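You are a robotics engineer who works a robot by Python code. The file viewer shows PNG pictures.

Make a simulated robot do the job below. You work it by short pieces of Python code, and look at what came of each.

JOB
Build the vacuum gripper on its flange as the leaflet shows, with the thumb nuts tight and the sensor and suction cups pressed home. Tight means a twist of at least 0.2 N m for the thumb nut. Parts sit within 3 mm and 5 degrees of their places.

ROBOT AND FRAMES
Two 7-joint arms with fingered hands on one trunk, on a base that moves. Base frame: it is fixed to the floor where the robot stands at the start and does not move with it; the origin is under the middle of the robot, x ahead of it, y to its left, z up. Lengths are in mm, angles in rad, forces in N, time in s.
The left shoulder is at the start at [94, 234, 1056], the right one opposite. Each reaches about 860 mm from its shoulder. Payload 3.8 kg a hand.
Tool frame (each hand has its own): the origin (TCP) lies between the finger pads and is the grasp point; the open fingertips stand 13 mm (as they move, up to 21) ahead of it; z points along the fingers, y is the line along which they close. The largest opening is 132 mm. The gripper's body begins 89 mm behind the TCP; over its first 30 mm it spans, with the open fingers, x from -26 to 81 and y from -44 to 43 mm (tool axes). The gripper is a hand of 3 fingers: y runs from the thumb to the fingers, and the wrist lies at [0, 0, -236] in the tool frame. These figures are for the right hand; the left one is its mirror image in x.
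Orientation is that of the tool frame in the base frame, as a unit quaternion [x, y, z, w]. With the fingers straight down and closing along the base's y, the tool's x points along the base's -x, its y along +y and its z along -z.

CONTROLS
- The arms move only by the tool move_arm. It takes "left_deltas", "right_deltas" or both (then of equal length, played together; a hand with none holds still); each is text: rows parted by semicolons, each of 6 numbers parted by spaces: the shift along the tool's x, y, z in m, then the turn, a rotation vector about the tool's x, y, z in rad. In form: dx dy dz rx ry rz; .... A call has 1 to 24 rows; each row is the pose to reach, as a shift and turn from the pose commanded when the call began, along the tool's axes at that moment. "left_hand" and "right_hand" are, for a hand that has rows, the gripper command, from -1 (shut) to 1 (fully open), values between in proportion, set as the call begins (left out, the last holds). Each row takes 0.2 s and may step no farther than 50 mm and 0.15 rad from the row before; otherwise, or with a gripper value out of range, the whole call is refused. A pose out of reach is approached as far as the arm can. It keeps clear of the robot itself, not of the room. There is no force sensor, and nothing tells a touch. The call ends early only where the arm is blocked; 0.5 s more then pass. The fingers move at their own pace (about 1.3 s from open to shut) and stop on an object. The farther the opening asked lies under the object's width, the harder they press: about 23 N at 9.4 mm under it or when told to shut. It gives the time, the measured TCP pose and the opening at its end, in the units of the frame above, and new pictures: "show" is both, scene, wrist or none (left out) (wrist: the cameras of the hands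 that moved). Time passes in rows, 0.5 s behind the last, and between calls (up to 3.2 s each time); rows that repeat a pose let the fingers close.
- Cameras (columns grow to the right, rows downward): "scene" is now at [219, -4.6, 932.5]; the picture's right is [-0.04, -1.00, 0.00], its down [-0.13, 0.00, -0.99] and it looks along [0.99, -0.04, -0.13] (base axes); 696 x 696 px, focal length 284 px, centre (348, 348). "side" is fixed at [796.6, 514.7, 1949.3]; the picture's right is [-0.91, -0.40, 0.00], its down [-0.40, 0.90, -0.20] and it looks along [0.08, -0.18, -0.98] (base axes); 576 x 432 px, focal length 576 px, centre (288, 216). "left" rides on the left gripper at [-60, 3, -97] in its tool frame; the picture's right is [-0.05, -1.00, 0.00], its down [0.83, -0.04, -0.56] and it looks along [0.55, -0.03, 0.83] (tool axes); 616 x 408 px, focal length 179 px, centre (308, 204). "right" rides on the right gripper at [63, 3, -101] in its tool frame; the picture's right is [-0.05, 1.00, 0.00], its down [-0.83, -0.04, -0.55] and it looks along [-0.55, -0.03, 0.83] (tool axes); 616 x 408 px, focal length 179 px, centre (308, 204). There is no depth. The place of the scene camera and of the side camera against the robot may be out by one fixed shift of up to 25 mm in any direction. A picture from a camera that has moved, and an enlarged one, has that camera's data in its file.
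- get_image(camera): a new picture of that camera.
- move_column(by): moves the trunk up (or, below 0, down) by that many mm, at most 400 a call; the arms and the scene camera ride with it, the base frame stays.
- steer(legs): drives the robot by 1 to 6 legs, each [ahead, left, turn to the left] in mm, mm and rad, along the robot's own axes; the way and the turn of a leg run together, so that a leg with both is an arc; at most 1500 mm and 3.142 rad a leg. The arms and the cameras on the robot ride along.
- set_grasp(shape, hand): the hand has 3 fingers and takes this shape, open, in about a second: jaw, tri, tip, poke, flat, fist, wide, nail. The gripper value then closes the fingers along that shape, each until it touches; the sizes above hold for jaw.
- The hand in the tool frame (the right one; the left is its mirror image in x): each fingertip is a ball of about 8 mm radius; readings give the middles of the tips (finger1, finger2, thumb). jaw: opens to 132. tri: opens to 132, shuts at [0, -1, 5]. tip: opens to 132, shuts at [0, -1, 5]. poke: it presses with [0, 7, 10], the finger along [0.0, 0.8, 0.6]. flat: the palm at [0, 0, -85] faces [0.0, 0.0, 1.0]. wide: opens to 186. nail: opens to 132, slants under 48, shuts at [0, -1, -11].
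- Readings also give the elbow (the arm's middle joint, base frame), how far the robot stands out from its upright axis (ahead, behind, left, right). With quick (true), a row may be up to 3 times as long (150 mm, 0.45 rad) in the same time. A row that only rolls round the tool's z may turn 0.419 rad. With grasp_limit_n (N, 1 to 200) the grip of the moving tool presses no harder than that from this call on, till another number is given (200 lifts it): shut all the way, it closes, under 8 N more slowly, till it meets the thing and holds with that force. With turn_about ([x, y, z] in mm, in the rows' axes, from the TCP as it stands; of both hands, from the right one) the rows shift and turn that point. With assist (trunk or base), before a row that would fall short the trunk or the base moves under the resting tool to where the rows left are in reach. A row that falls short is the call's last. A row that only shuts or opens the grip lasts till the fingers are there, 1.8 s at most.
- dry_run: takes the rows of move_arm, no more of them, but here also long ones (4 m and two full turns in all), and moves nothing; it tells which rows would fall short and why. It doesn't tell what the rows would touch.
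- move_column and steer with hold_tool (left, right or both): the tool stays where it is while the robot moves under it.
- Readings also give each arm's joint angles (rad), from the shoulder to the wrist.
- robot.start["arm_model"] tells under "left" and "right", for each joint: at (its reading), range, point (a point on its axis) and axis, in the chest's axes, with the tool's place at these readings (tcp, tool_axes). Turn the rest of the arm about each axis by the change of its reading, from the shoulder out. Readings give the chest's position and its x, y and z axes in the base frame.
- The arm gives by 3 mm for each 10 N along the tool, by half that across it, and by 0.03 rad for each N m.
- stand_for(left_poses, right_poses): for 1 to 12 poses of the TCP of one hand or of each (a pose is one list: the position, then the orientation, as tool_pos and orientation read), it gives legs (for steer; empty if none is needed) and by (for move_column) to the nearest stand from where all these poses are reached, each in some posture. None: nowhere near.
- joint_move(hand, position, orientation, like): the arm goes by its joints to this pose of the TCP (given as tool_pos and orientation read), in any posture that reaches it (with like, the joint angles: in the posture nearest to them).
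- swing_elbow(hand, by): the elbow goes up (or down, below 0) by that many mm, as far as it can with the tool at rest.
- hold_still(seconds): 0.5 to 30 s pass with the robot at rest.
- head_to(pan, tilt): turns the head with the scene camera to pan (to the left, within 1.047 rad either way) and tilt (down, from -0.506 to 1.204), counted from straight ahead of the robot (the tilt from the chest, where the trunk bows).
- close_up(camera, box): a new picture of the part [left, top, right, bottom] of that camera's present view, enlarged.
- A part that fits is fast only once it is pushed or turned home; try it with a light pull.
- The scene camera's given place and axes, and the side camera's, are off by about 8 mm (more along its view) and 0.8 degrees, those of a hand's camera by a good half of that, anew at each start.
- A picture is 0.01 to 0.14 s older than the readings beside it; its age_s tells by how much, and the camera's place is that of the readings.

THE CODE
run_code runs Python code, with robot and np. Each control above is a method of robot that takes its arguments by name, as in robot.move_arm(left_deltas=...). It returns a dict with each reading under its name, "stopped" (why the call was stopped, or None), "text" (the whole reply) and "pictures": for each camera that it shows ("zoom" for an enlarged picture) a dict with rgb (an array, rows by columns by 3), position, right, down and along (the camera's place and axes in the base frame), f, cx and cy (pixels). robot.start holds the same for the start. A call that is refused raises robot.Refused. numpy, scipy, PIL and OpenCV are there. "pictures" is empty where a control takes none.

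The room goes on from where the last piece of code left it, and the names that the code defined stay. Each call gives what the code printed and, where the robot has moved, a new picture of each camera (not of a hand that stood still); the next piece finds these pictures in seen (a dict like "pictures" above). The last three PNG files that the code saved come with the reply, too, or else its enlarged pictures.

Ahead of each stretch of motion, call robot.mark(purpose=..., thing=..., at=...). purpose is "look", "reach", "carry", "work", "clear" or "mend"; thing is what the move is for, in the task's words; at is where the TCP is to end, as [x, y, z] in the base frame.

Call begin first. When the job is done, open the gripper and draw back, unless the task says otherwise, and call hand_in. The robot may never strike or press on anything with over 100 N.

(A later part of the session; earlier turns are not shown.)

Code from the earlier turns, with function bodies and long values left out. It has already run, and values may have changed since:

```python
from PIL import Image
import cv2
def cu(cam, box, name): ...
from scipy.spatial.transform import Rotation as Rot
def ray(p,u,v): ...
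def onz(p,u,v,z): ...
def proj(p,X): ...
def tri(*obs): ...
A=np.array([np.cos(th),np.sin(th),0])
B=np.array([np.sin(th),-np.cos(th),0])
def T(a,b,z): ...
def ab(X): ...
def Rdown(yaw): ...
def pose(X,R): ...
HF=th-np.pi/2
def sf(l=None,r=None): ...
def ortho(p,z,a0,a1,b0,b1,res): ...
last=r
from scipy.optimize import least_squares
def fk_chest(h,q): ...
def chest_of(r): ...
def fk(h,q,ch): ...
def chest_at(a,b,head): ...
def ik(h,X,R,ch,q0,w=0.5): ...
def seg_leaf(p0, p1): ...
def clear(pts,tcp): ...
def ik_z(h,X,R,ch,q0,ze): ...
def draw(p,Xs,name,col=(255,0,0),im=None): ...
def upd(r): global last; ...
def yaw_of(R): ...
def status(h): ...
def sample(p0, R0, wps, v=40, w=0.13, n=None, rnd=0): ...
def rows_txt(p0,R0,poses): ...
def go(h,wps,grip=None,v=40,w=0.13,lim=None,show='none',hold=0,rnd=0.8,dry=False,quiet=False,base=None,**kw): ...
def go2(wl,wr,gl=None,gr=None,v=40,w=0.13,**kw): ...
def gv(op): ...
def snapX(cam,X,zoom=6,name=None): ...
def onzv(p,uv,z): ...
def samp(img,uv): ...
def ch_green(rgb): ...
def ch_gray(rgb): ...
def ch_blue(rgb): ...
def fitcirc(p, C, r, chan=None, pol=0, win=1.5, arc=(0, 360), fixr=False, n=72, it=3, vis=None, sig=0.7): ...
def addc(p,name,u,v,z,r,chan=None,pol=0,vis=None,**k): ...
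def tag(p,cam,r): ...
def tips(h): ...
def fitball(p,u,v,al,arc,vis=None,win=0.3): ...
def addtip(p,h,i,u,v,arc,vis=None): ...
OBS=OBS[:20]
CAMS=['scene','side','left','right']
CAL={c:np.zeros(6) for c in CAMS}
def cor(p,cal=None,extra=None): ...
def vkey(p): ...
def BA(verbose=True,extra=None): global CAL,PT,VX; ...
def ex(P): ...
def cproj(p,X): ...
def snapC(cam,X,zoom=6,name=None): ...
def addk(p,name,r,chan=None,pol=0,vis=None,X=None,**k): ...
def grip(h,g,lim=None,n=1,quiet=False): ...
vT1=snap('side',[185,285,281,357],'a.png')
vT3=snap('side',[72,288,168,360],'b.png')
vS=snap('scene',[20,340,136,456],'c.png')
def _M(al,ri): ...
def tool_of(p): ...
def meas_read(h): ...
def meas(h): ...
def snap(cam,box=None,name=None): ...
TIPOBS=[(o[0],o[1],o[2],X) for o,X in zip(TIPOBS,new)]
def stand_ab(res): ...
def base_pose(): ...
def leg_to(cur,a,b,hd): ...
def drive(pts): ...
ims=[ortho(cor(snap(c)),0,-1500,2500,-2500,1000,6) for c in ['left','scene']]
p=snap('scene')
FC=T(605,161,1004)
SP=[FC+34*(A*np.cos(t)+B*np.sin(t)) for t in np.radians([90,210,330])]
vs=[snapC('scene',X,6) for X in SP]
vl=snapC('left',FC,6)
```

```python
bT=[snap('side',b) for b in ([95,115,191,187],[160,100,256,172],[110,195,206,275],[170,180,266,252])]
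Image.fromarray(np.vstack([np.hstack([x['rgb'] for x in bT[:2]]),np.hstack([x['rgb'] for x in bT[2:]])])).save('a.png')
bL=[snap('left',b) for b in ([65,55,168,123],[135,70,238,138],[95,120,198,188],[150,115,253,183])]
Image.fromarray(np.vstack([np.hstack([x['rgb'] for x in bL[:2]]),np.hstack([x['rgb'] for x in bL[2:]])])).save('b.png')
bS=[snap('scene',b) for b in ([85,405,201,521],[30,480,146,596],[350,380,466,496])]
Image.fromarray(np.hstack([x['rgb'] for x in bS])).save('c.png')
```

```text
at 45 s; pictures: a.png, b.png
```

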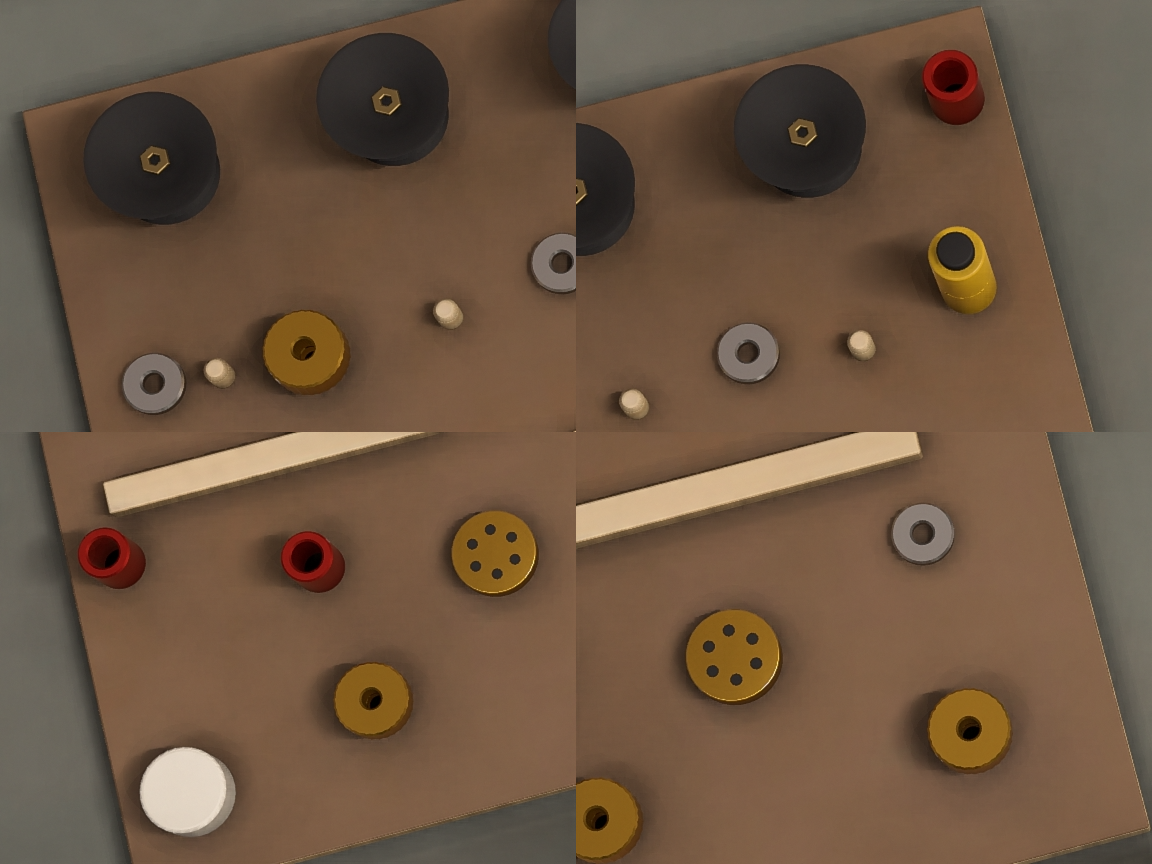

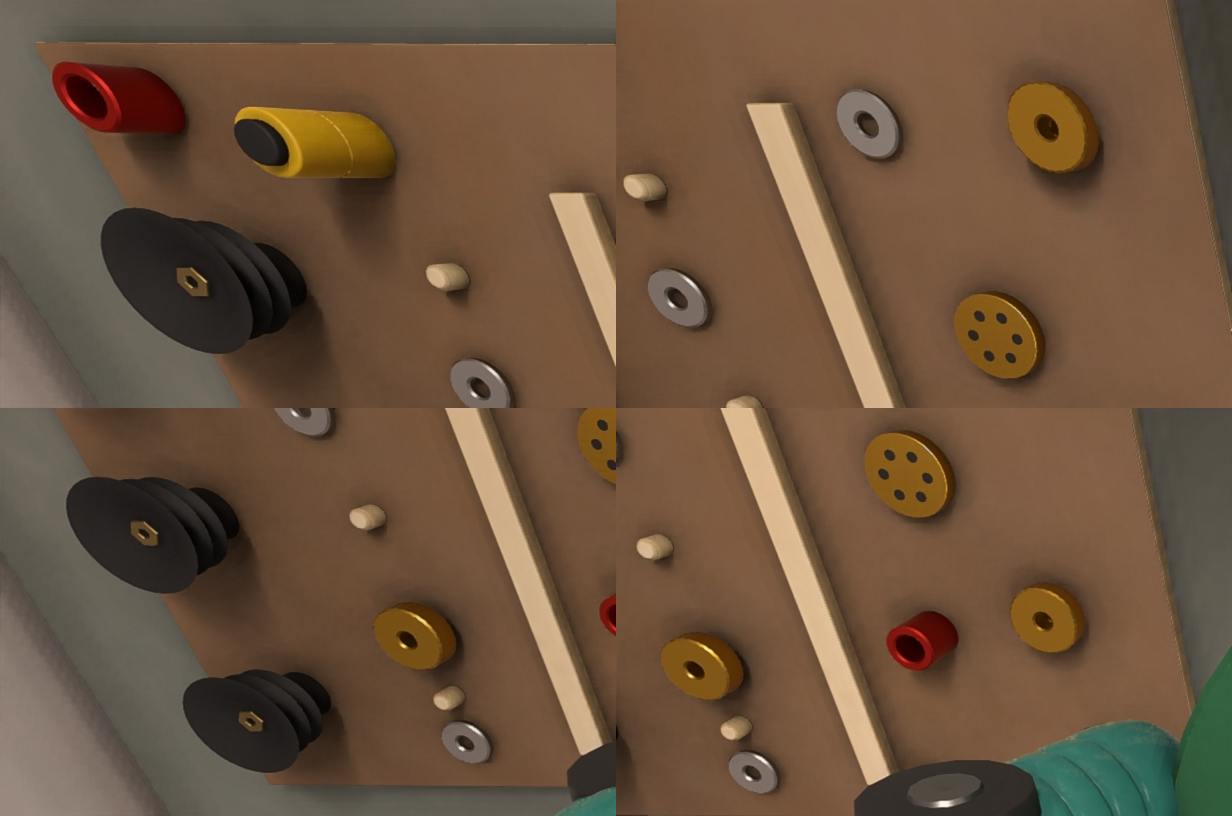

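View /workdir/runs/start0/c.png

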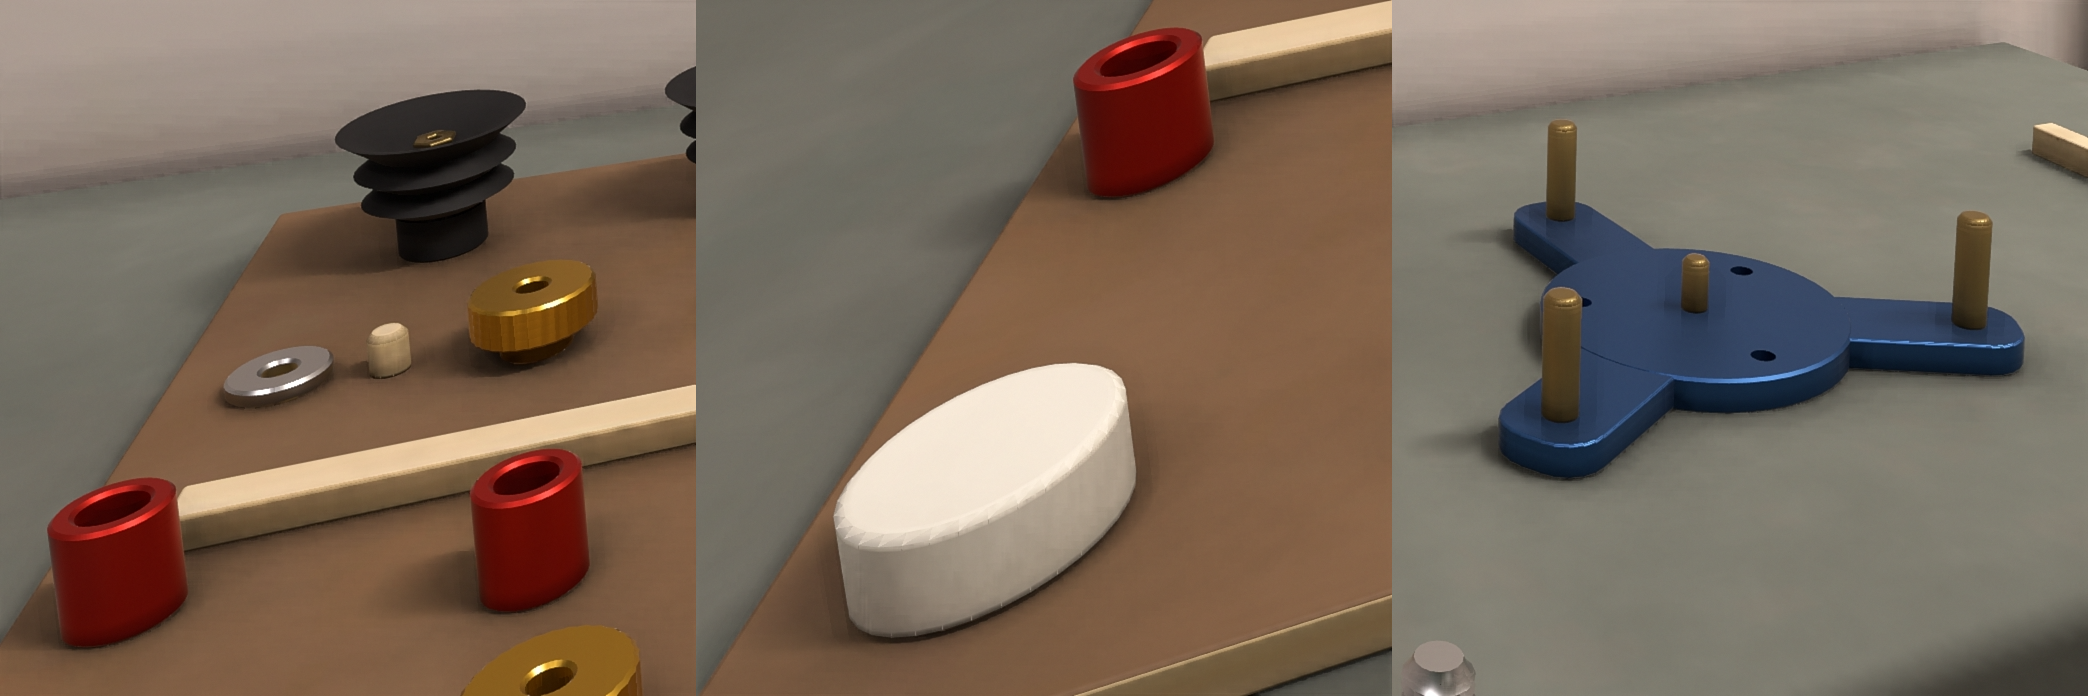

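```python
STAND_OF={}
for o in OBS+TIPOBS: STAND_OF[vkey(o[0])]=0
CUR=1;SCEN={0:np.array([100.,0,0]),1:np.r_[base_pose()[:2],0]};SX={}
def stand_of(p):
    if p['cam']=='side': return 0
    return STAND_OF.setdefault(vkey(p),CUR)
def cor(p,extra=None):
    x=CAL[p['cam']].copy()
    if extra is not None:x=x+extra
    M=np.array([p['right'],p['down'],p['along']]).T
    U,_,Vt=np.linalg.svd(M);M=U@Vt
    pos=np.array(p['position'])+M@x[:3]+(CAL['shift'] if p['cam'] in('scene','side') else 0)
    M=M@Rot.from_rotvec(x[3:]).as_matrix()
    s=stand_of(p)
    if s in SX and s!=CUR:
        Rz=Rot.from_euler('z',SX[s][2]).as_matrix();c=T(500,300,0);pos=Rz@(pos-c)+c+np.r_[SX[s][:2],0];M=Rz@M
    q=dict(p);q.update(position=pos,right=M[:,0],down=M[:,1],along=M[:,2],raw=p);return q
def BA(verbose=True,extra=None,ssd=(3,3,.004)):
    global CAL,PT,VX,SX
    names=sorted({o[1] for o in OBS});names=[n for n in names if len({vkey(o[0]) for o in OBS if o[1]==n})>1]
    obs=[o for o in OBS if o[1] in names]
    keys=sorted({vkey(o[0]) for o in obs+TIPOBS});ki={k:i for i,k in enumerate(keys)}
    X0=[tri(*[(cor(o[0]),o[2],o[3]) for o in obs if o[1]==n])[0] for n in names]
    NS=CUR+1;nk=6*len(keys)
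    x0=np.r_[np.concatenate([CAL[c] for c in CAMS]),CAL['shift'],np.zeros(nk),np.zeros(3*NS),np.ravel(X0)]
    ni={n:i for i,n in enumerate(names)}
    def pre(p,u,v):
        M=np.array([p['right'],p['down'],p['along']]).T;U,_,Vt=np.linalg.svd(M)
        d=np.array([(u-p['cx'])/p['f'],(v-p['cy'])/p['f'],1]);return U@Vt,np.array(p['position'],float),d/np.linalg.norm(d),CAMS.index(p['cam']),ki[vkey(p)],p['f'],stand_of(p)
    al=[pre(o[0],o[2],o[3]) for o in obs]+[pre(o[0],o[1],o[2]) for o in TIPOBS]
    Ms,Ps,Ds,ci,vi,fs,si=[np.array(x) for x in zip(*al)]
    pi=np.array([ni[o[1]] for o in obs]);TX=np.array([o[3] for o in TIPOBS]);pxs=np.array([(o[4] if len(o)>4 else 1.0) for o in obs]+[1.5]*len(TIPOBS))
    fl=np.r_[np.full(len(obs),0.1),np.full(len(TIPOBS),0.7)];no=len(obs)
    sg=np.array([[7,7,12,.012,.012,.012]]*2+[[4,4,8,.007,.007,.007]]*2)
    sv=np.array([[.3,.3,.3,.0015,.0015,.0015] if k[0]!='side' else [.01,.01,.01,1e-5,1e-5,1e-5] for k in keys])
    ss=np.array([ssd]*(NS-1)+[[1e-3,1e-3,1e-6]]);c0=T(500,300,0)
    def f(x,det=False):
        c=x[:24].reshape(4,6);sh=x[24:27];vx=x[27:27+nk].reshape(-1,6);sx=x[27+nk:27+nk+3*NS].reshape(-1,3);X=x[27+nk+3*NS:].reshape(-1,3)
        e=c[ci]+vx[vi];pos=Ps+np.einsum('nij,nj->ni',Ms,e[:,:3])+sh*(ci<2)[:,None]
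        d=np.einsum('nij,nj->ni',Ms,Rot.from_rotvec(e[:,3:]).apply(Ds))
        s_=sx[si[:no]];Rz=Rot.from_rotvec(s_[:,2:]*[0,0,1])
        pos[:no]=Rz.apply(pos[:no]-c0)+c0+s_*[1,1,0];d[:no]=Rz.apply(d[:no])
        W=np.vstack([X[pi],TX])-pos;dist=np.linalg.norm(W,axis=1)
        res=W-d*(W*d).sum(1)[:,None]
        if det:return res
        s=np.hypot(pxs*dist/fs,fl)
        out=[(res/s[:,None]).ravel(),(c/sg).ravel(),sh/14,(vx/sv).ravel(),(sx/ss).ravel()]
        if extra: out.append(extra({n:X[i] for n,i in ni.items()}))
        return np.concatenate(out)
    so=least_squares(f,x0,x_scale='jac',loss='soft_l1',f_scale=2.5,max_nfev=25);x=so.x
    CAL={c:x[6*i:6*i+6] for i,c in enumerate(CAMS)};CAL['shift']=x[24:27]
    VX={k:x[27+6*i:33+6*i] for k,i in ki.items()};SX={i:x[27+nk+3*i:30+nk+3*i] for i in range(NS)}
    X=x[27+nk+3*NS:].reshape(-1,3);PT={n:X[i] for n,i in ni.items()}
    sd=np.sqrt(np.diag(np.linalg.inv(so.jac.T@so.jac)))
    print('cost',so.cost,'n',len(al))
    for i,c in enumerate(CAMS):print(c,CAL[c][:3],np.degrees(CAL[c][3:]),'sd',sd[6*i:6*i+3])
    print('shift',CAL['shift'],'stands',{k:(v*[1,1,57.3]).round(2).tolist() for k,v in SX.items()})
    for n in names:
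        if verbose is True or (verbose and n in verbose):print(n,ab(PT[n]),sd[27+nk+3*NS:].reshape(-1,3)[ni[n]])
    res=np.linalg.norm(f(x,True),axis=1)
    print('big',[((obs+TIPOBS)[i][0]['cam'],obs[i][1] if i<len(obs) else 'tip',round(float(res[i]),1)) for i in np.where(res>0.9)[0]])
    print('max view adj',np.abs(np.array(list(VX.values()))).max(0)*[1,1,1,57,57,57])
def addp(p,d,du=0,dv=0,s=1.2):
    for k,(u,v) in d.items(): OBS.append((p,k,u-du+.5,v-dv+.5,s))
addp(vs[0],{'s0':(434,374),'brass':(168.3,588),'n3':(553,594),'w3':(486,469),'w2':(200,334),'sensor':(477,158),'sp1':(475,136),'cup3':(314,144),'cup2':(36,182)})
addp(vs[1],{'s1':(472,392),'p3':(596,30)})
addp(vs[2],{'s2':(469,408),'n2':(184,353),'sp3':(161,153)})
addp(bS[0],{'cup1':(435,136),'n1':(533,285),'w1':(278,368),'sp2':(112,507)})
addp(bS[1],{'filter':(982,449)},696)
addp(bS[2],{'pa':(1741,270),'pc':(1763,355),'p0':(1695,258),'p1':(1562,123),'p2':(1974,215)},1392)
addp(bT[0],{'cup1':(154,159),'cup2':(386,100),'w1':(153,382),'n1':(304,348)})
addp(bT[1],{'cup3':(802,132),'sp1':(949,74),'sensor':(955,250),'w2':(747,351)},576)
addp(bT[2],{'sp2':(104,553),'sp3':(307,557),'brass':(493.5,551.5),'n2':(371,698),'filter':(183,790)},0,432)
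addp(bT[3],{'w3':(922,532),'n3':(968,728)},576,432)
addp(bL[0],{'sp1':(85,96),'sensor':(259,142),'cup3':(191,281)})
addp(bL[1],{'w3':(867,123),'n3':(1046,126),'w2':(677,297),'brass':(995,337)},616)
addp(bL[2],{'cup2':(143,533),'cup1':(250,721),'n1':(406,640),'w1':(465,743)},0,408)
addp(bL[3],{'sp3':(910,647),'n2':(1043,621)},616,408)
addp(vl,{'s0':(180,186),'s1':(369,60)})
STAND_OF[vkey(vS)]=0
addp(vS,{'s0':(270,80)});addp(vT1,{'s0':(226,98),'s1':(378.5,256),'s2':(163,314)})
def ex(P):
    g=[P[k][2] for k in P if k[:2] in('g1','g2')];out=[(np.array(g)-np.mean(g))/0.1]
    for grp in [('pa','pb','pc'),('s0','s1','s2'),('w1','w2','w3'),('n1','n2','n3'),('sp1','sp2','sp3'),('cup1','cup2','cup3')]:
        z=np.array([P[k][2] for k in grp]);out.append((z-z.mean())/0.15)
    for grp in [('s0','s1','s2'),('pa','pb','pc'),('g1a','g1b','g1c'),('g2a','g2b','g2c')]:
        out.append([(np.linalg.norm(P[grp[i]]-P[grp[i-1]])-34*3**.5)/0.1 for i in range(3)])
    return np.concatenate(out)
BA(True,ex)
```

```text
cost 26.242450917865746 n 143
scene [-5.87  0.81  3.68] [-0.58 -0.2  -0.39] sd [1.11 5.54 1.17]
side [-1.89  6.14 -1.64] [-0.31 -0.34  0.26] sd [2.88 3.21 5.68]
left [  3.85  -0.25 -15.14] [ 0.17 -0.38 -0.49] sd [0.57 0.58 0.6 ]
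right [ 1.83 -6.05  7.36] [ 0.07 -0.04  0.15] sd [0.55 0.62 0.7 ]
shift [ 5.96  1.16 -6.32] stands {0: [-0.95, -0.69, -0.08], 1: [0.0, 0.0, 0.0]}
brass [625.61 369.55 877.07] [1.02 1.11 0.84]
cup1 [727.75 543.78 899.63] [1.36 1.48 0.87]
cup2 [652.73 543.8  899.63] [1.29 1.42 0.87]
cup3 [577.75 543.59 899.62] [1.27 1.38 0.87]
filter [746.69 314.5  883.93] [1.15 1.12 0.93]
g1a [115.11 499.23 875.78] [1.67 1.41 0.47]
g1b [117.47 440.38 875.77] [1.57 1.45 0.47]
g1c [ 65.33 467.77 875.77] [1.69 1.48 0.47]
g1o [ 99.31 469.14 875.77] [1.65 1.45 0.47]
g2a [119.83 379.28 875.78] [1.47 1.45 0.47]
g2b [122.19 320.44 875.78] [1.38 1.5  0.46]
g2c [ 70.05 347.82 875.78] [1.49 1.55 0.47]
g2o [104.06 349.09 875.78] [1.45 1.5  0.46]
n1 [697.89 475.96 884.9 ] [1.22 1.32 0.75]
n2 [677.05 328.67 884.9 ] [0.98 1.04 0.74]
n3 [559.11 326.12 884.89] [0.91 1.   0.73]
p0 [342.57 435.35 885.4 ] [1.24 1.16 0.62]
p1 [342.52 515.31 902.61] [1.39 1.3  0.76]
p2 [273.39 395.4  902.54] [1.26 1.21 0.54]
p3 [411.69 395.66 902.33] [1.1  1.08 0.61]
pa [313.17 452.13 869.99] [1.3  1.15 0.6 ]
pb [372.06 452.21 870.01] [1.22 1.16 0.61]
pc [342.68 401.17 870.  ] [1.18 1.15 0.6 ]
s0 [ 601.43  194.28 1003.17] [0.74 0.76 0.57]
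s1 [ 572.    143.29 1003.15] [0.74 0.75 0.58]
s2 [ 630.88  143.27 1003.13] [0.77 0.76 0.59]
sensor [539.84 489.47 908.82] [1.17 1.25 0.83]
sp1 [528.07 553.87 890.79] [1.3 1.4 0.8]
sp2 [754.14 400.73 890.78] [1.19 1.24 0.8 ]
sp3 [686.5  381.11 890.76] [1.06 1.13 0.79]
w1 [749.25 481.35 873.07] [1.3  1.38 0.82]
w2 [613.73 486.52 873.07] [1.18 1.3  0.81]
w3 [558.41 393.33 873.07] [1.01 1.11 0.8 ]
big [('left', 'p3', 1.1), ('right', 'p1', 1.0), ('scene', 'g2o', 0.9), ('left', 'tip', 1.2), ('scene', 'tip', 1.3), ('side', 'tip', 1.0)]
max view adj [0.29 0.16 0.03 0.04 0.08 0.06]
at 45 s; pictures: none, as the robot has not moved
```

```python
def pnp(obs,model,X0,R0,tilt_sd=None):
    # obs: list of (corrected view,u,v); returns part pose in base
    rs=[ray(*o) for o in obs]
    def f(x):
        W=X0+x[:3]+(Rot.from_rotvec(x[3:])*R0).apply(model);out=[]
        for (o,d),w in zip(rs,W): out+=list((w-o)-d*((w-o)@d))
        if tilt_sd: out+=list(x[3:5]/tilt_sd*0.05)
        return out
    so=least_squares(f,np.zeros(6));return X0+so.x[:3],Rot.from_rotvec(so.x[3:])*R0,np.abs(so.fun).max()
HOLES=np.array([[34*np.cos(t),34*np.sin(t),0] for t in np.radians([0,120,240])])
def inhand(h,Xt,Rt,model,radii,chan,pol,name='a.png',win=2.5,cam=None,arcs=None):
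    # Xt,Rt: guess of the part's pose in the tool frame
    t,R=meas(h);X0=t+R.apply(Xt);R0=R*Rt;cam=cam or h
    vs_=[cor(snapC(cam,X0+R0.apply(m),6)) for m in model]
    for it in range(2):
        obs=[];vis=[];rr_=[]
        for i,(q,m,r) in enumerate(zip(vs_,model,radii)):
            v=q['rgb'].copy();C,rr,e=fitcirc(q,X0+R0.apply(m),r,chan,pol,win=win if it==0 else 1.0,vis=v,arc=(0,360) if arcs is None else arcs[i]);vis.append(v);rr_.append((round(rr,2),round(e,2)))
            obs.append((q,*proj(q,C)))
        X0,R0,e=pnp(obs,model,X0,R0)
    Image.fromarray(np.hstack(vis)).save(name)
    Xt=R.inv().apply(X0-t);Rt=R.inv()*R0
    print('in tool',Xt,'tilt deg(base)',np.degrees(R0.apply([0,0,1])[:2]),'yaw',np.degrees(np.arctan2(*R0.apply([1,0,0])[1::-1])),'res %.2f'%e,[(float(a),float(b)) for a,b in rr_])
    return Xt,Rt
GM=np.vstack([HOLES,[0,0,0]]);GR=[3.5,3.5,3.5,11.85]
def ang(v): return np.arctan2(v[1],v[0])
def Rz(a): return Rot.from_euler('z',a)
Rg=Rdown(HF).inv()*Rz(ang(PT['g2a']-PT['g2o']))
gL=inhand('left',np.array([0,-1.5,1.2]),Rg,GM,GR,ch_green,1,'a.png')
Rg=Rdown(HF).inv()*Rz(ang(PT['g1a']-PT['g1o']))
gR=inhand('right',np.array([0,-1.5,1.0]),Rg,GM,GR,ch_green,1,'b.png')
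FC=(PT['s0']+PT['s1']+PT['s2'])/3
FY=np.angle(sum(np.exp(3j*ang(PT[k]-FC)) for k in ['s0','s1','s2']))/3;print(ab(FC),np.degrees(FY))
```

```text
in tool [-0.55 -1.71  1.85] tilt deg(base) [-0.29 -0.07] yaw -117.30885598444519 res 0.01 [(3.57, 0.02), (3.56, 0.02), (3.55, 0.02), (11.93, 0.03)]
in tool [ 2.03 -0.93 -1.31] tilt deg(base) [-0.93  0.7 ] yaw -116.60400804867714 res 0.03 [(3.58, 0.03), (3.63, 0.03), (3.54, 0.03), (11.91, 0.05)]
[ 601.44  160.28 1003.15] -51.5020008201821
at 45 s; pictures: none, as the robot has not moved
```

View /workdir/runs/start0/a.png

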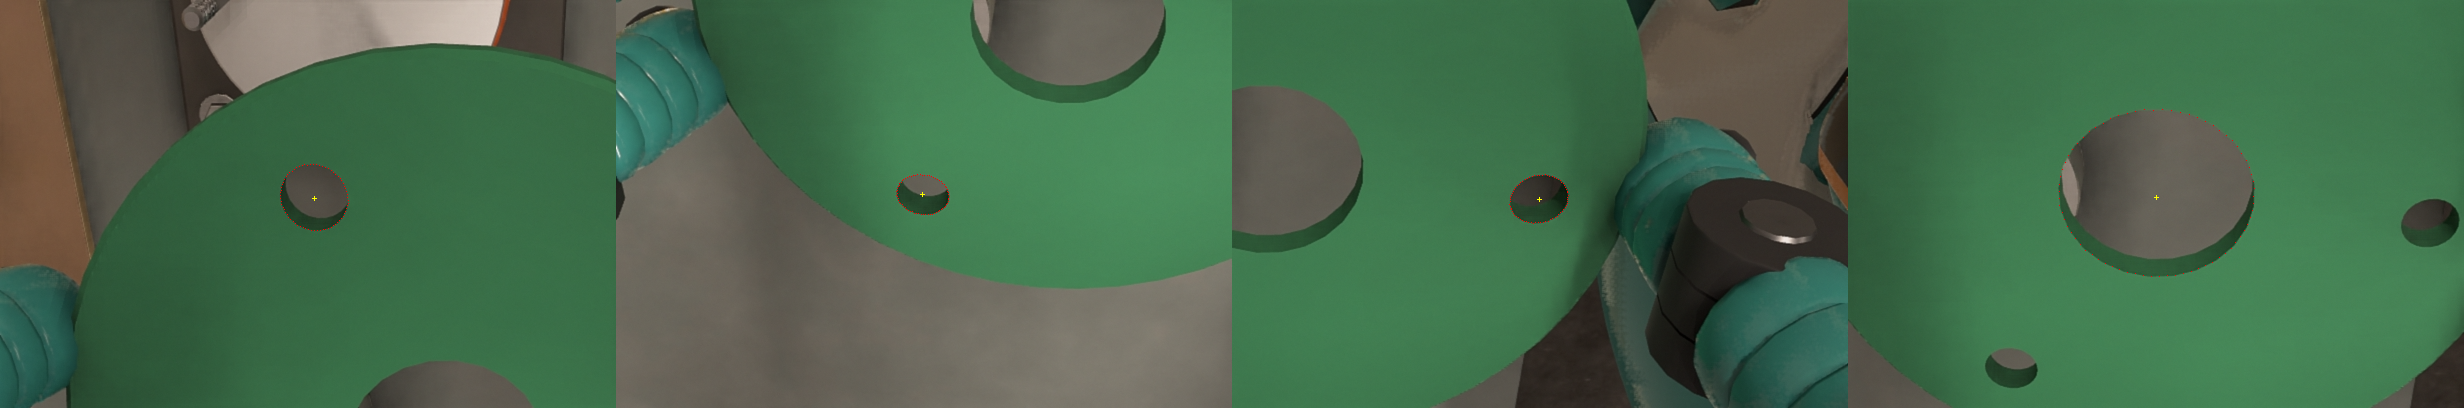

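```python
def tool_for(Xt,Rt,X,yaw):
    R=Rz(yaw)*Rt.inv();return X-R.apply(Xt),R
robot.mark(purpose="carry",thing="gasket (first)",at=[FC[0],FC[1],952])
tp,tR=tool_for(*gL,FC+[0,0,16],FY)
go('left',[(tp+[0,0,70],tR),(tp,tR)],v=35)
p=snapC('scene',FC,2.5,'a.png')
p=snapC('left',FC,2.5,'b.png')
```

```text
left pos [ 901.6   555.92 1023.13] ab [ 604.32  160.08 1023.13] yaw -78.74 tilt [-0.16 -0.3 ] open 82.7 elbow [ 840.  219. 1436.] q [ 2.52  0.94 -2.22  2.17 -0.96  0.88 -0.12] t 47.4 stopped None
  err [0.57 1.07 2.13] [-0.2   0.2  -0.19]
at 47 s; pictures: scene, left, side, a.png, b.png
```

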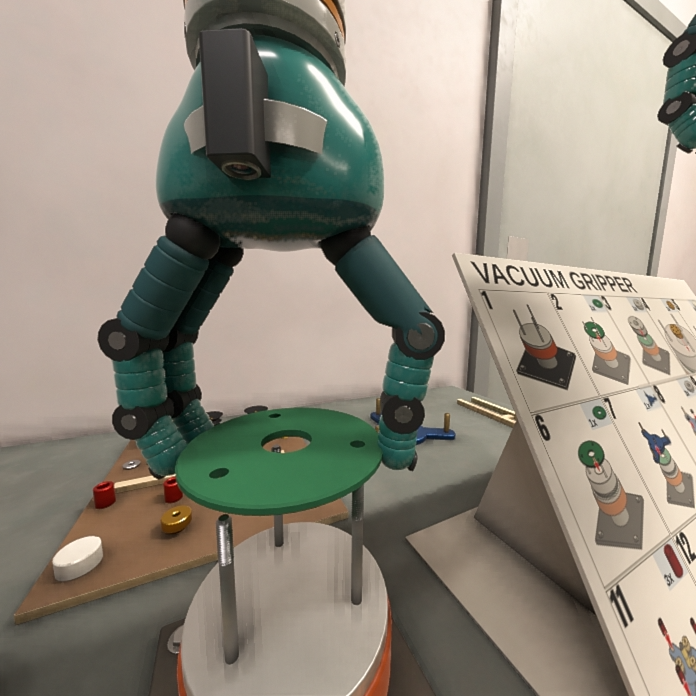

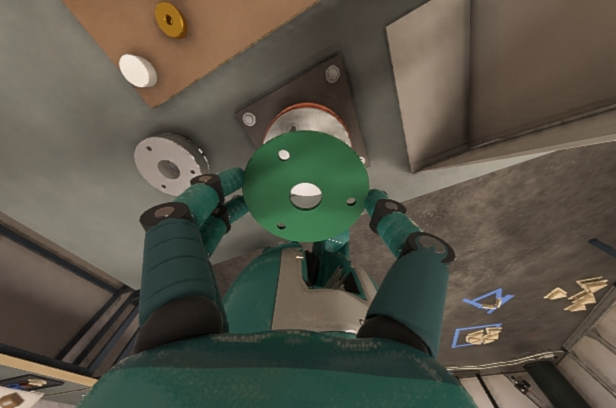

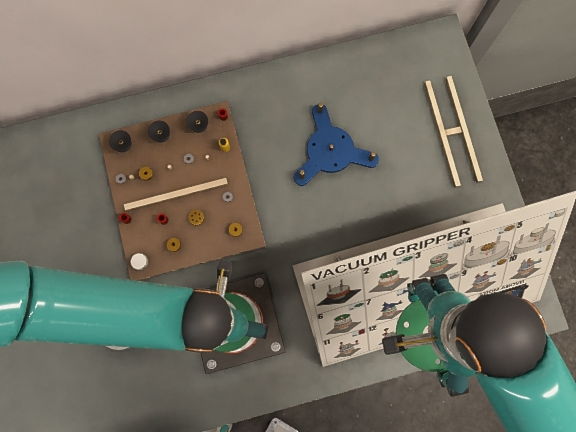

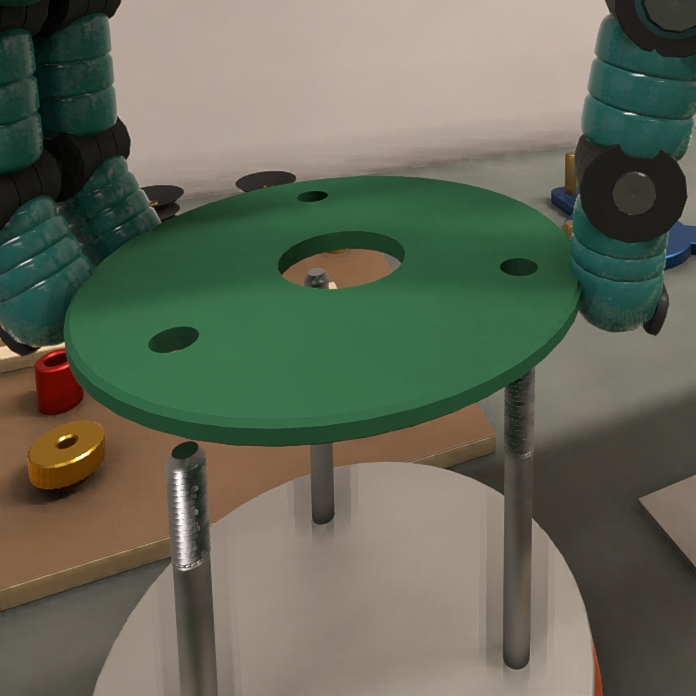

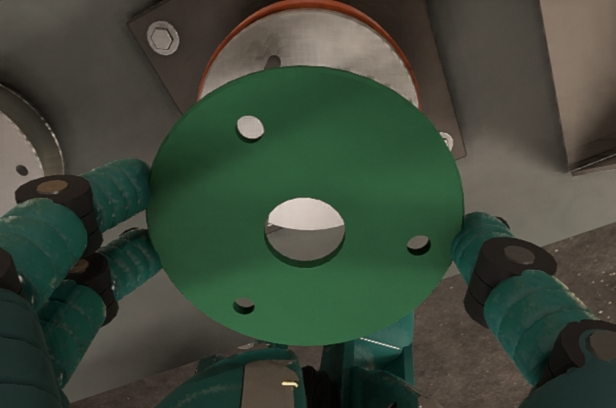

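```python
def show_rel(h,g,target=None):
    t,R=meas(h);X=t+R.apply(g[0]);Rw=R*g[1];y=ang(Rw.apply([1,0,0]))
    dy=(y-FY+np.pi/3)%(2*np.pi/3)-np.pi/3
    print(' part-FC ab',ab(X)-ab(FC),'dyaw %.2f'%np.degrees(dy),'tilt',np.degrees(Rw.apply([0,0,1])[:2]))
gL=inhand('left',*gL,GM,GR,ch_green,1,'a.png');show_rel('left',gL)
gLs=inhand('left',*gL,GM,GR,ch_green,1,'a.png',cam='scene');show_rel('left',gLs)
vv=[snapC('scene',PT[k],6) for k in ['s0','s2']]
Image.fromarray(np.hstack([draw(cor(v),[PT[k]],'b.png') for v,k in zip(vv,['s0','s2'])])).save('b.png')
print([cproj(v,PT[k]) for v,k in zip(vv,['s0','s2'])],vv[0]['position'],vs[0]['position'])
```

```text
in tool [-0.61 -1.72  2.06] tilt deg(base) [ 0.37 -0.16] yaw -51.75072897333803 res 0.04 [(3.68, 0.03), (3.55, 0.02), (3.59, 0.03), (12.04, 0.04)]
 part-FC ab [ 1.06 -0.44 17.93] dyaw -0.25 tilt [ 0.37 -0.16]
in tool [-1.09 -1.98  0.91] tilt deg(base) [0.22 0.08] yaw -51.787925768777285 res 0.01 [(3.56, 0.03), (3.53, 0.02), (3.56, 0.02), (11.89, 0.04)]
 part-FC ab [ 0.62 -0.13 19.08] dyaw -0.29 tilt [0.22 0.08]
[array([350.7 , 347.59]), array([347.7 , 350.46])] [ 827.2  672.8 1092.9] [ 827.1  672.7 1097. ]
at 47 s; pictures: b.png
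```

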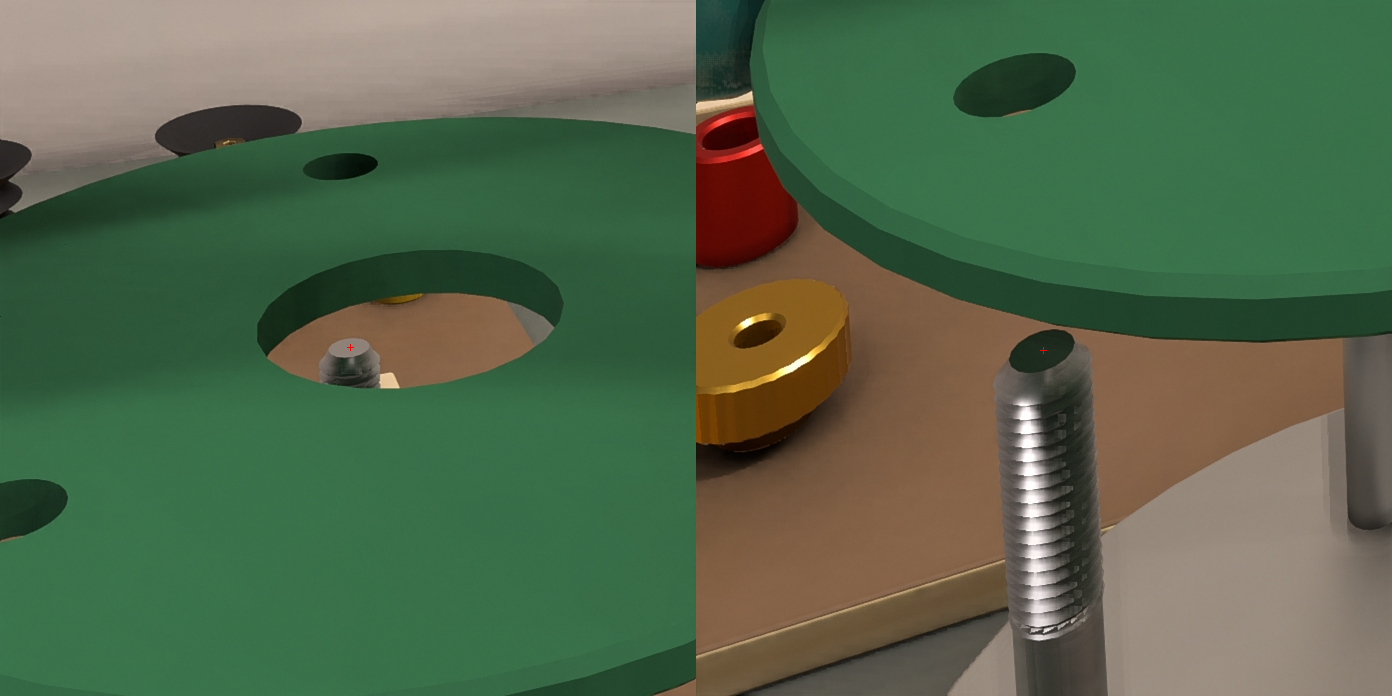

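```python
tp,tR=tool_for(*gLs,FC+[0,0,1.5],FY)
go('left',[(tp+[0,0,8],tR),(tp,tR)],v=6,rnd=0)
g=inhand('left',*gLs,GM,GR,ch_green,1,'a.png',cam='scene');show_rel('left',g)
p=snapC('left',FC,2.5,'b.png')
```

```text
left pos [ 900.64  554.71 1003.89] ab [ 602.82  160.43 1003.89] yaw -78.40 tilt [-0.11 -0.14] open 82.7 elbow [ 826.  221. 1428.] q [ 2.49  0.9  -2.24  2.18 -1.    0.83 -0.08] t 48.6 stopped None
  err [-0.54 -0.73 -1.67] [0.09 0.17 0.05]
in tool [-1.18 -1.82  1.23] tilt deg(base) [ 0.31 -0.35] yaw -51.35911034695271 res 0.02 [(3.53, 0.02), (3.54, 0.02), (3.54, 0.02), (11.86, 0.05)]
 part-FC ab [-0.78  0.38 -0.49] dyaw 0.14 tilt [ 0.31 -0.35]
at 49 s; pictures: scene, left, side, b.png
```

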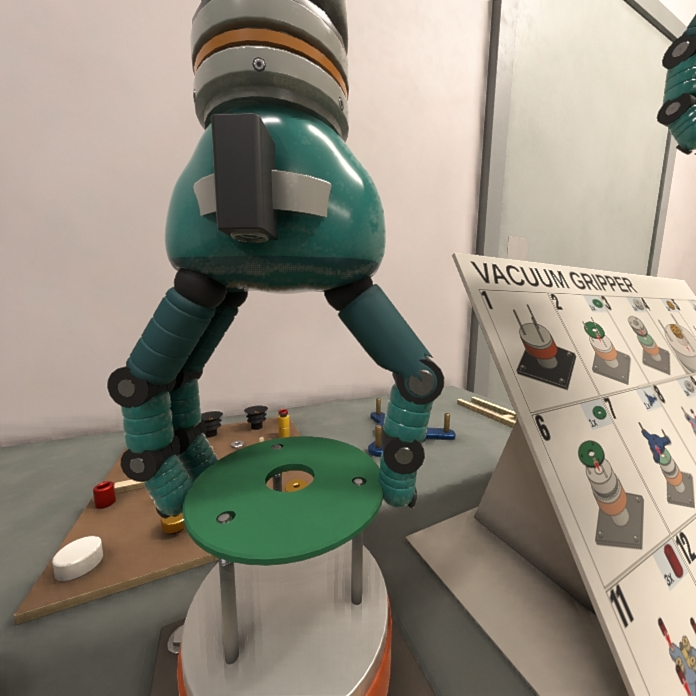

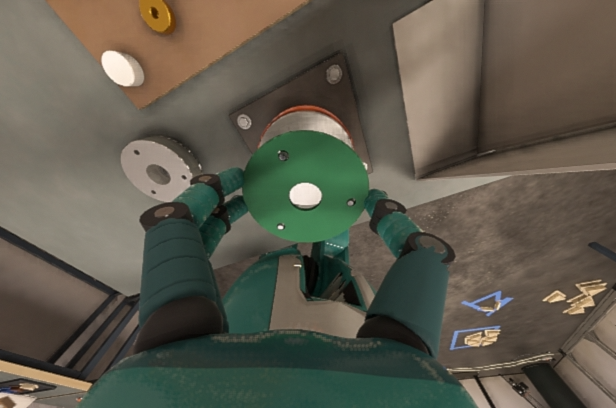

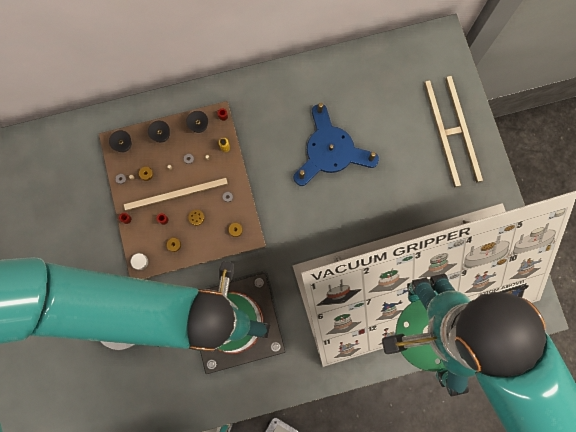

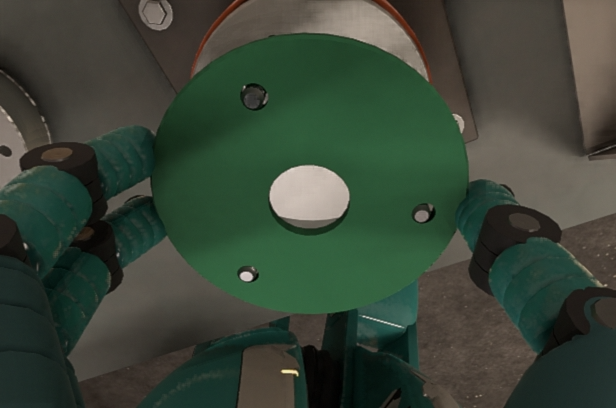

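```python
tp,tR=tool_for(*g,FC+[0,0,0],FY);tp[2]=954
go('left',[(tp,tR)],v=12)
p=snapC('scene',FC-[0,0,50],2.5,'a.png')
grip('left',gv(100))
p=snapC('scene',FC-[0,0,50],2.5,'b.png')
```

```text
left pos [901.11 554.99 952.72] ab [603.37 160.5  952.72] yaw -78.26 tilt [ 0.61 -0.42] open 82.7 elbow [ 796.  234. 1403.] q [ 2.35  0.83 -2.25  2.18 -1.18  0.74  0.05] t 50.2 stopped None
  err [ 0.1  -0.51 -1.28] [ 0.07 -0.41  0.29]
left pos [901.09 555.07 952.71] ab [603.4  160.43 952.71] yaw -78.26 tilt [ 0.59 -0.44] open 98.3 elbow [ 797.  235. 1401.] q [ 2.35  0.83 -2.25  2.18 -1.18  0.74  0.05] t 51.4 stopped None
  tips [[-11.9, 57.8, 6.5], [11.6, 57.2, 5.9], [-0.4, -59.1, 3.8]]
at 51 s; pictures: scene, left, side, a.png, b.png
```

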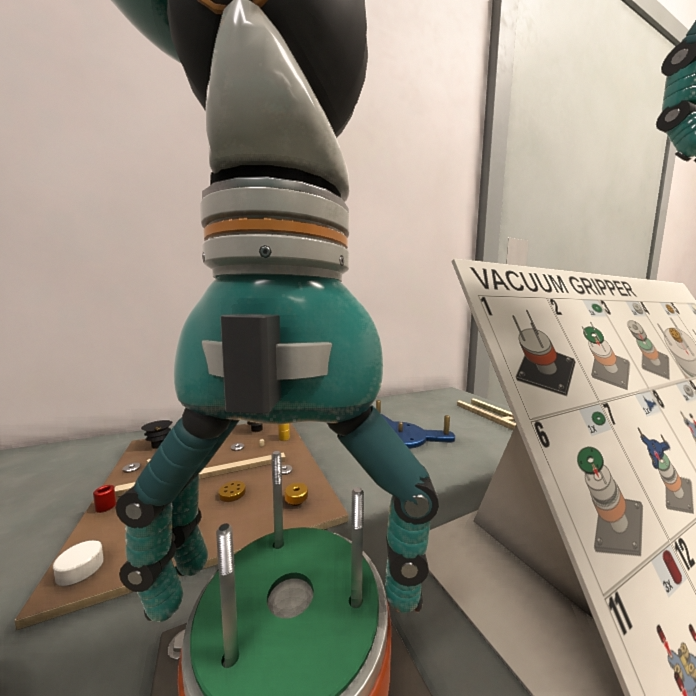

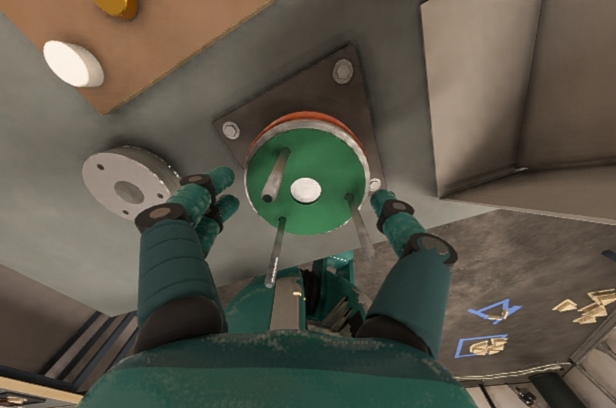

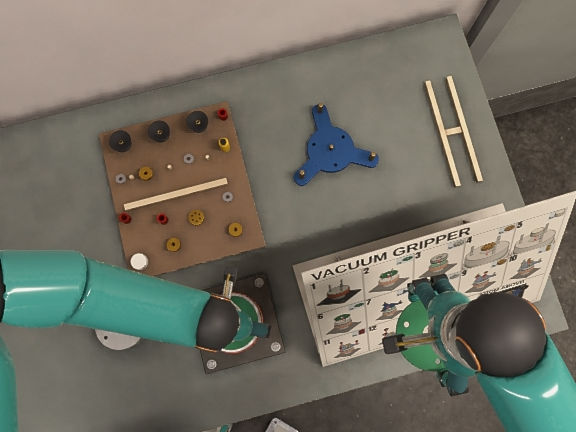

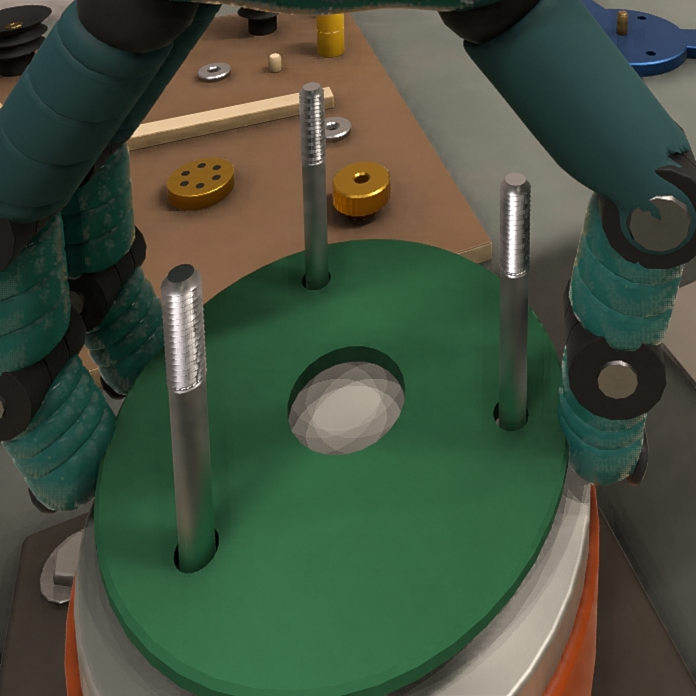

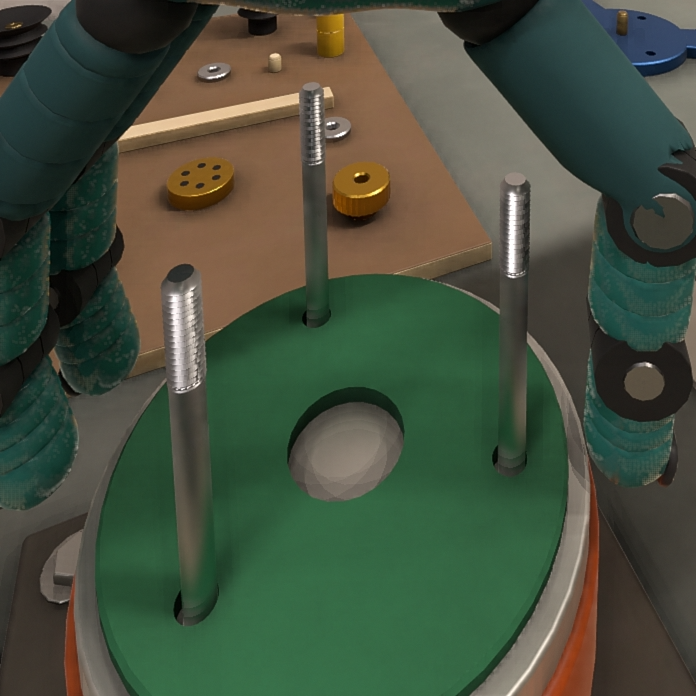

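```python
p=snap('left',[70,135,190,225],'a.png')
BH=[onz(cor(vT3),u,v,888) for u,v in [(264.5,105),(395.5,245.5),(203,297.5)]]
addp(vT3,{'b0':(264.5,105),'b1':(395.5,245.5),'b2':(203,297.5)})
BC=np.mean(BH,0);print(ab(BC))
robot.mark(purpose="reach",thing="grey body",at=[BC[0],BC[1],882])
p0,R0=meas('left');Rb=Rdown(np.radians(-78.5))
w=[(np.r_[p0[:2],1035],Rb),(np.r_[BC[:2]*.6+p0[:2]*.4,1030],Rb),(np.r_[BC[:2],945],Rb)]
go('left',w+[(np.r_[BC[:2],880],Rb)],dry=True)
```

```text
[802.01 211.75 888.  ]
11 left hand would fall short: row 8, 9 (row 8: joint 3, 4 at its end (1 is at the shoulder); short by 11.0 mm and 0.0 rad; another posture of the arm reaches the last pose; with assist the robot looks for a place from which the rows are in reach)
left fingertips at the last pose, as now bent (base frame): [[1146.0, 639.0, 875.0], [1141.0, 663.0, 875.0], [1029.0, 628.0, 877.0]]
at 51 s; pictures: scene, side, a.png
```

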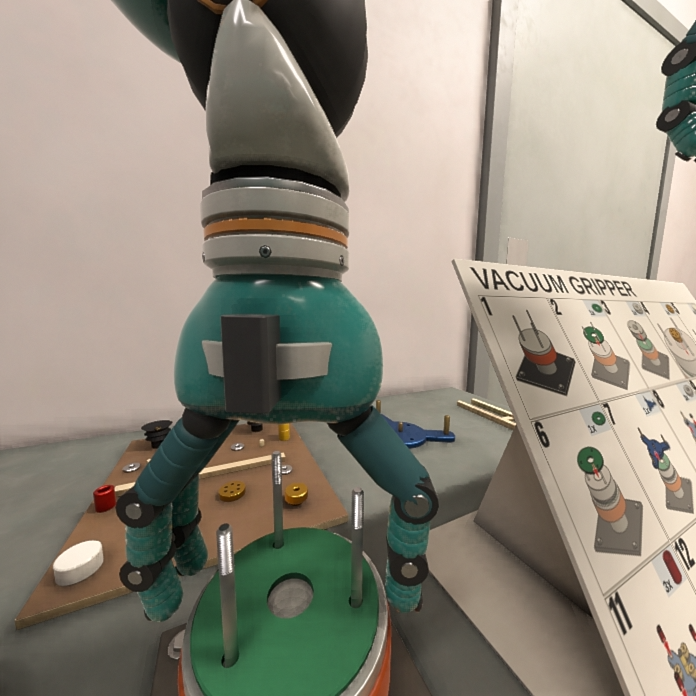

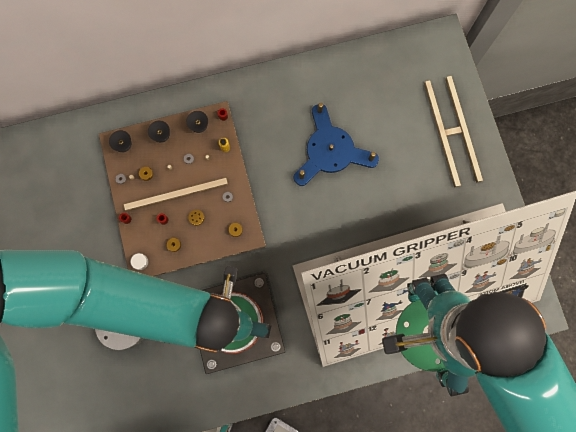

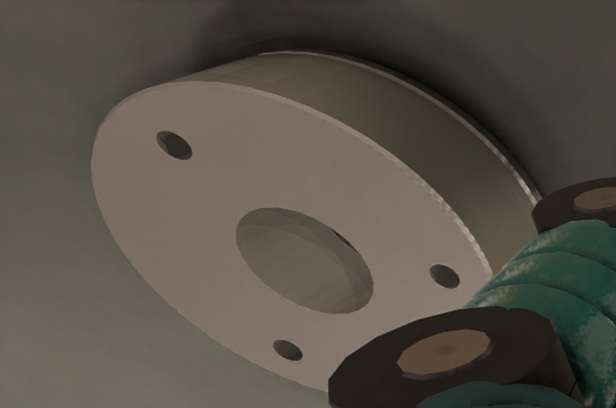

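```python
addp(p,{'b0':(174,145),'b1':(444,276),'b2':(287,350)})
ch=chest_of(last);q=np.array(last['left_joint angles'])
for z in [1030,990,950,915,880]:
    for ze in [1150,1250,1350]:
        qq,e,pts=ik_z('left',np.r_[BC[:2],z],Rb,ch,q,ze);print(z,ze,round(e,1),qq,ab(pts[3]).round(),ab(pts[1]).round())
```

```text
1030 1150 6.3 [ 2.76  1.78 -2.54  2.48 -1.27  1.32 -0.35] [1091.  228. 1334.] [ 906.   -9. 1215.]
1030 1250 6.3 [ 2.76  1.78 -2.54  2.48 -1.27  1.32 -0.35] [1090.  228. 1335.] [ 906.   -9. 1215.]
1030 1350 6.2 [ 2.76  1.78 -2.54  2.48 -1.27  1.32 -0.35] [1090.  228. 1335.] [ 906.   -9. 1215.]
990 1150 12.4 [ 2.58  1.72 -2.54  2.48 -1.38  1.18 -0.33] [1073.  239. 1339.] [ 904.   -7. 1213.]
990 1250 12.4 [ 2.58  1.72 -2.54  2.48 -1.38  1.18 -0.33] [1073.  239. 1339.] [ 904.   -7. 1213.]
990 1350 12.4 [ 2.58  1.72 -2.54  2.48 -1.38  1.18 -0.33] [1072.  239. 1339.] [ 904.   -7. 1213.]
950 1150 13.7 [ 2.41  1.64 -2.54  2.48 -1.51  1.03 -0.27] [1050.  253. 1339.] [ 903.   -5. 1211.]
950 1250 13.7 [ 2.41  1.64 -2.54  2.48 -1.51  1.03 -0.27] [1050.  253. 1339.] [ 903.   -5. 1211.]
950 1350 13.7 [ 2.41  1.64 -2.54  2.48 -1.51  1.03 -0.27] [1050.  253. 1340.] [ 903.   -5. 1211.]
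915 1150 10.9 [ 2.27  1.57 -2.54  2.48 -1.65  0.91 -0.18] [1027.  268. 1335.] [ 902.   -3. 1208.]
915 1250 10.9 [ 2.27  1.56 -2.54  2.48 -1.65  0.91 -0.18] [1027.  268. 1335.] [ 902.   -3. 1208.]
915 1350 10.9 [ 2.27  1.56 -2.54  2.48 -1.65  0.91 -0.18] [1027.  268. 1335.] [ 902.   -3. 1208.]
880 1150 4.4 [ 2.13  1.49 -2.54  2.48 -1.83  0.82 -0.03] [1004.  282. 1324.] [ 902.   -2. 1206.]
880 1250 4.4 [ 2.13  1.49 -2.54  2.48 -1.83  0.82 -0.03] [1003.  282. 1324.] [ 902.   -2. 1206.]
880 1350 4.4 [ 2.13  1.49 -2.54  2.48 -1.83  0.82 -0.03] [1003.  282. 1324.] [ 902.   -2. 1206.]
at 51 s; pictures: none, as the robot has not moved
```

```python
go('left',[(np.r_[p0[:2],1025],Rb),(np.r_[p0[:2],1045]+A*60+B*45,Rb)],grip=gv(114))
drive([(760,-216,-92.8)])
w=[(np.r_[BC[:2],1010],Rb),(np.r_[BC[:2],945],Rb)]
go('left',w+[(np.r_[BC[:2],880],Rb)],dry=True)
```

```text
left pos [ 976.94  557.04 1046.72] ab [ 663.98  206.1  1046.72] yaw -78.85 tilt [-0.44 -0.19] open 113.4 elbow [ 935.  254. 1406.] q [ 2.45  1.26 -2.17  2.24 -1.08  1.09 -0.22] t 52.9 stopped None
  err [ 0.88 -0.17  1.72] [-0.19  0.44 -0.35]
base [ 757.46 -219.74] -92.99105014973262 None 54.4
8 every row is in reach
left fingertips at the last pose, as now bent (base frame): [[1153.0, 640.0, 875.0], [1148.0, 664.0, 874.0], [1021.0, 626.0, 876.0]]
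at 54 s; pictures: scene, right, left, side
```

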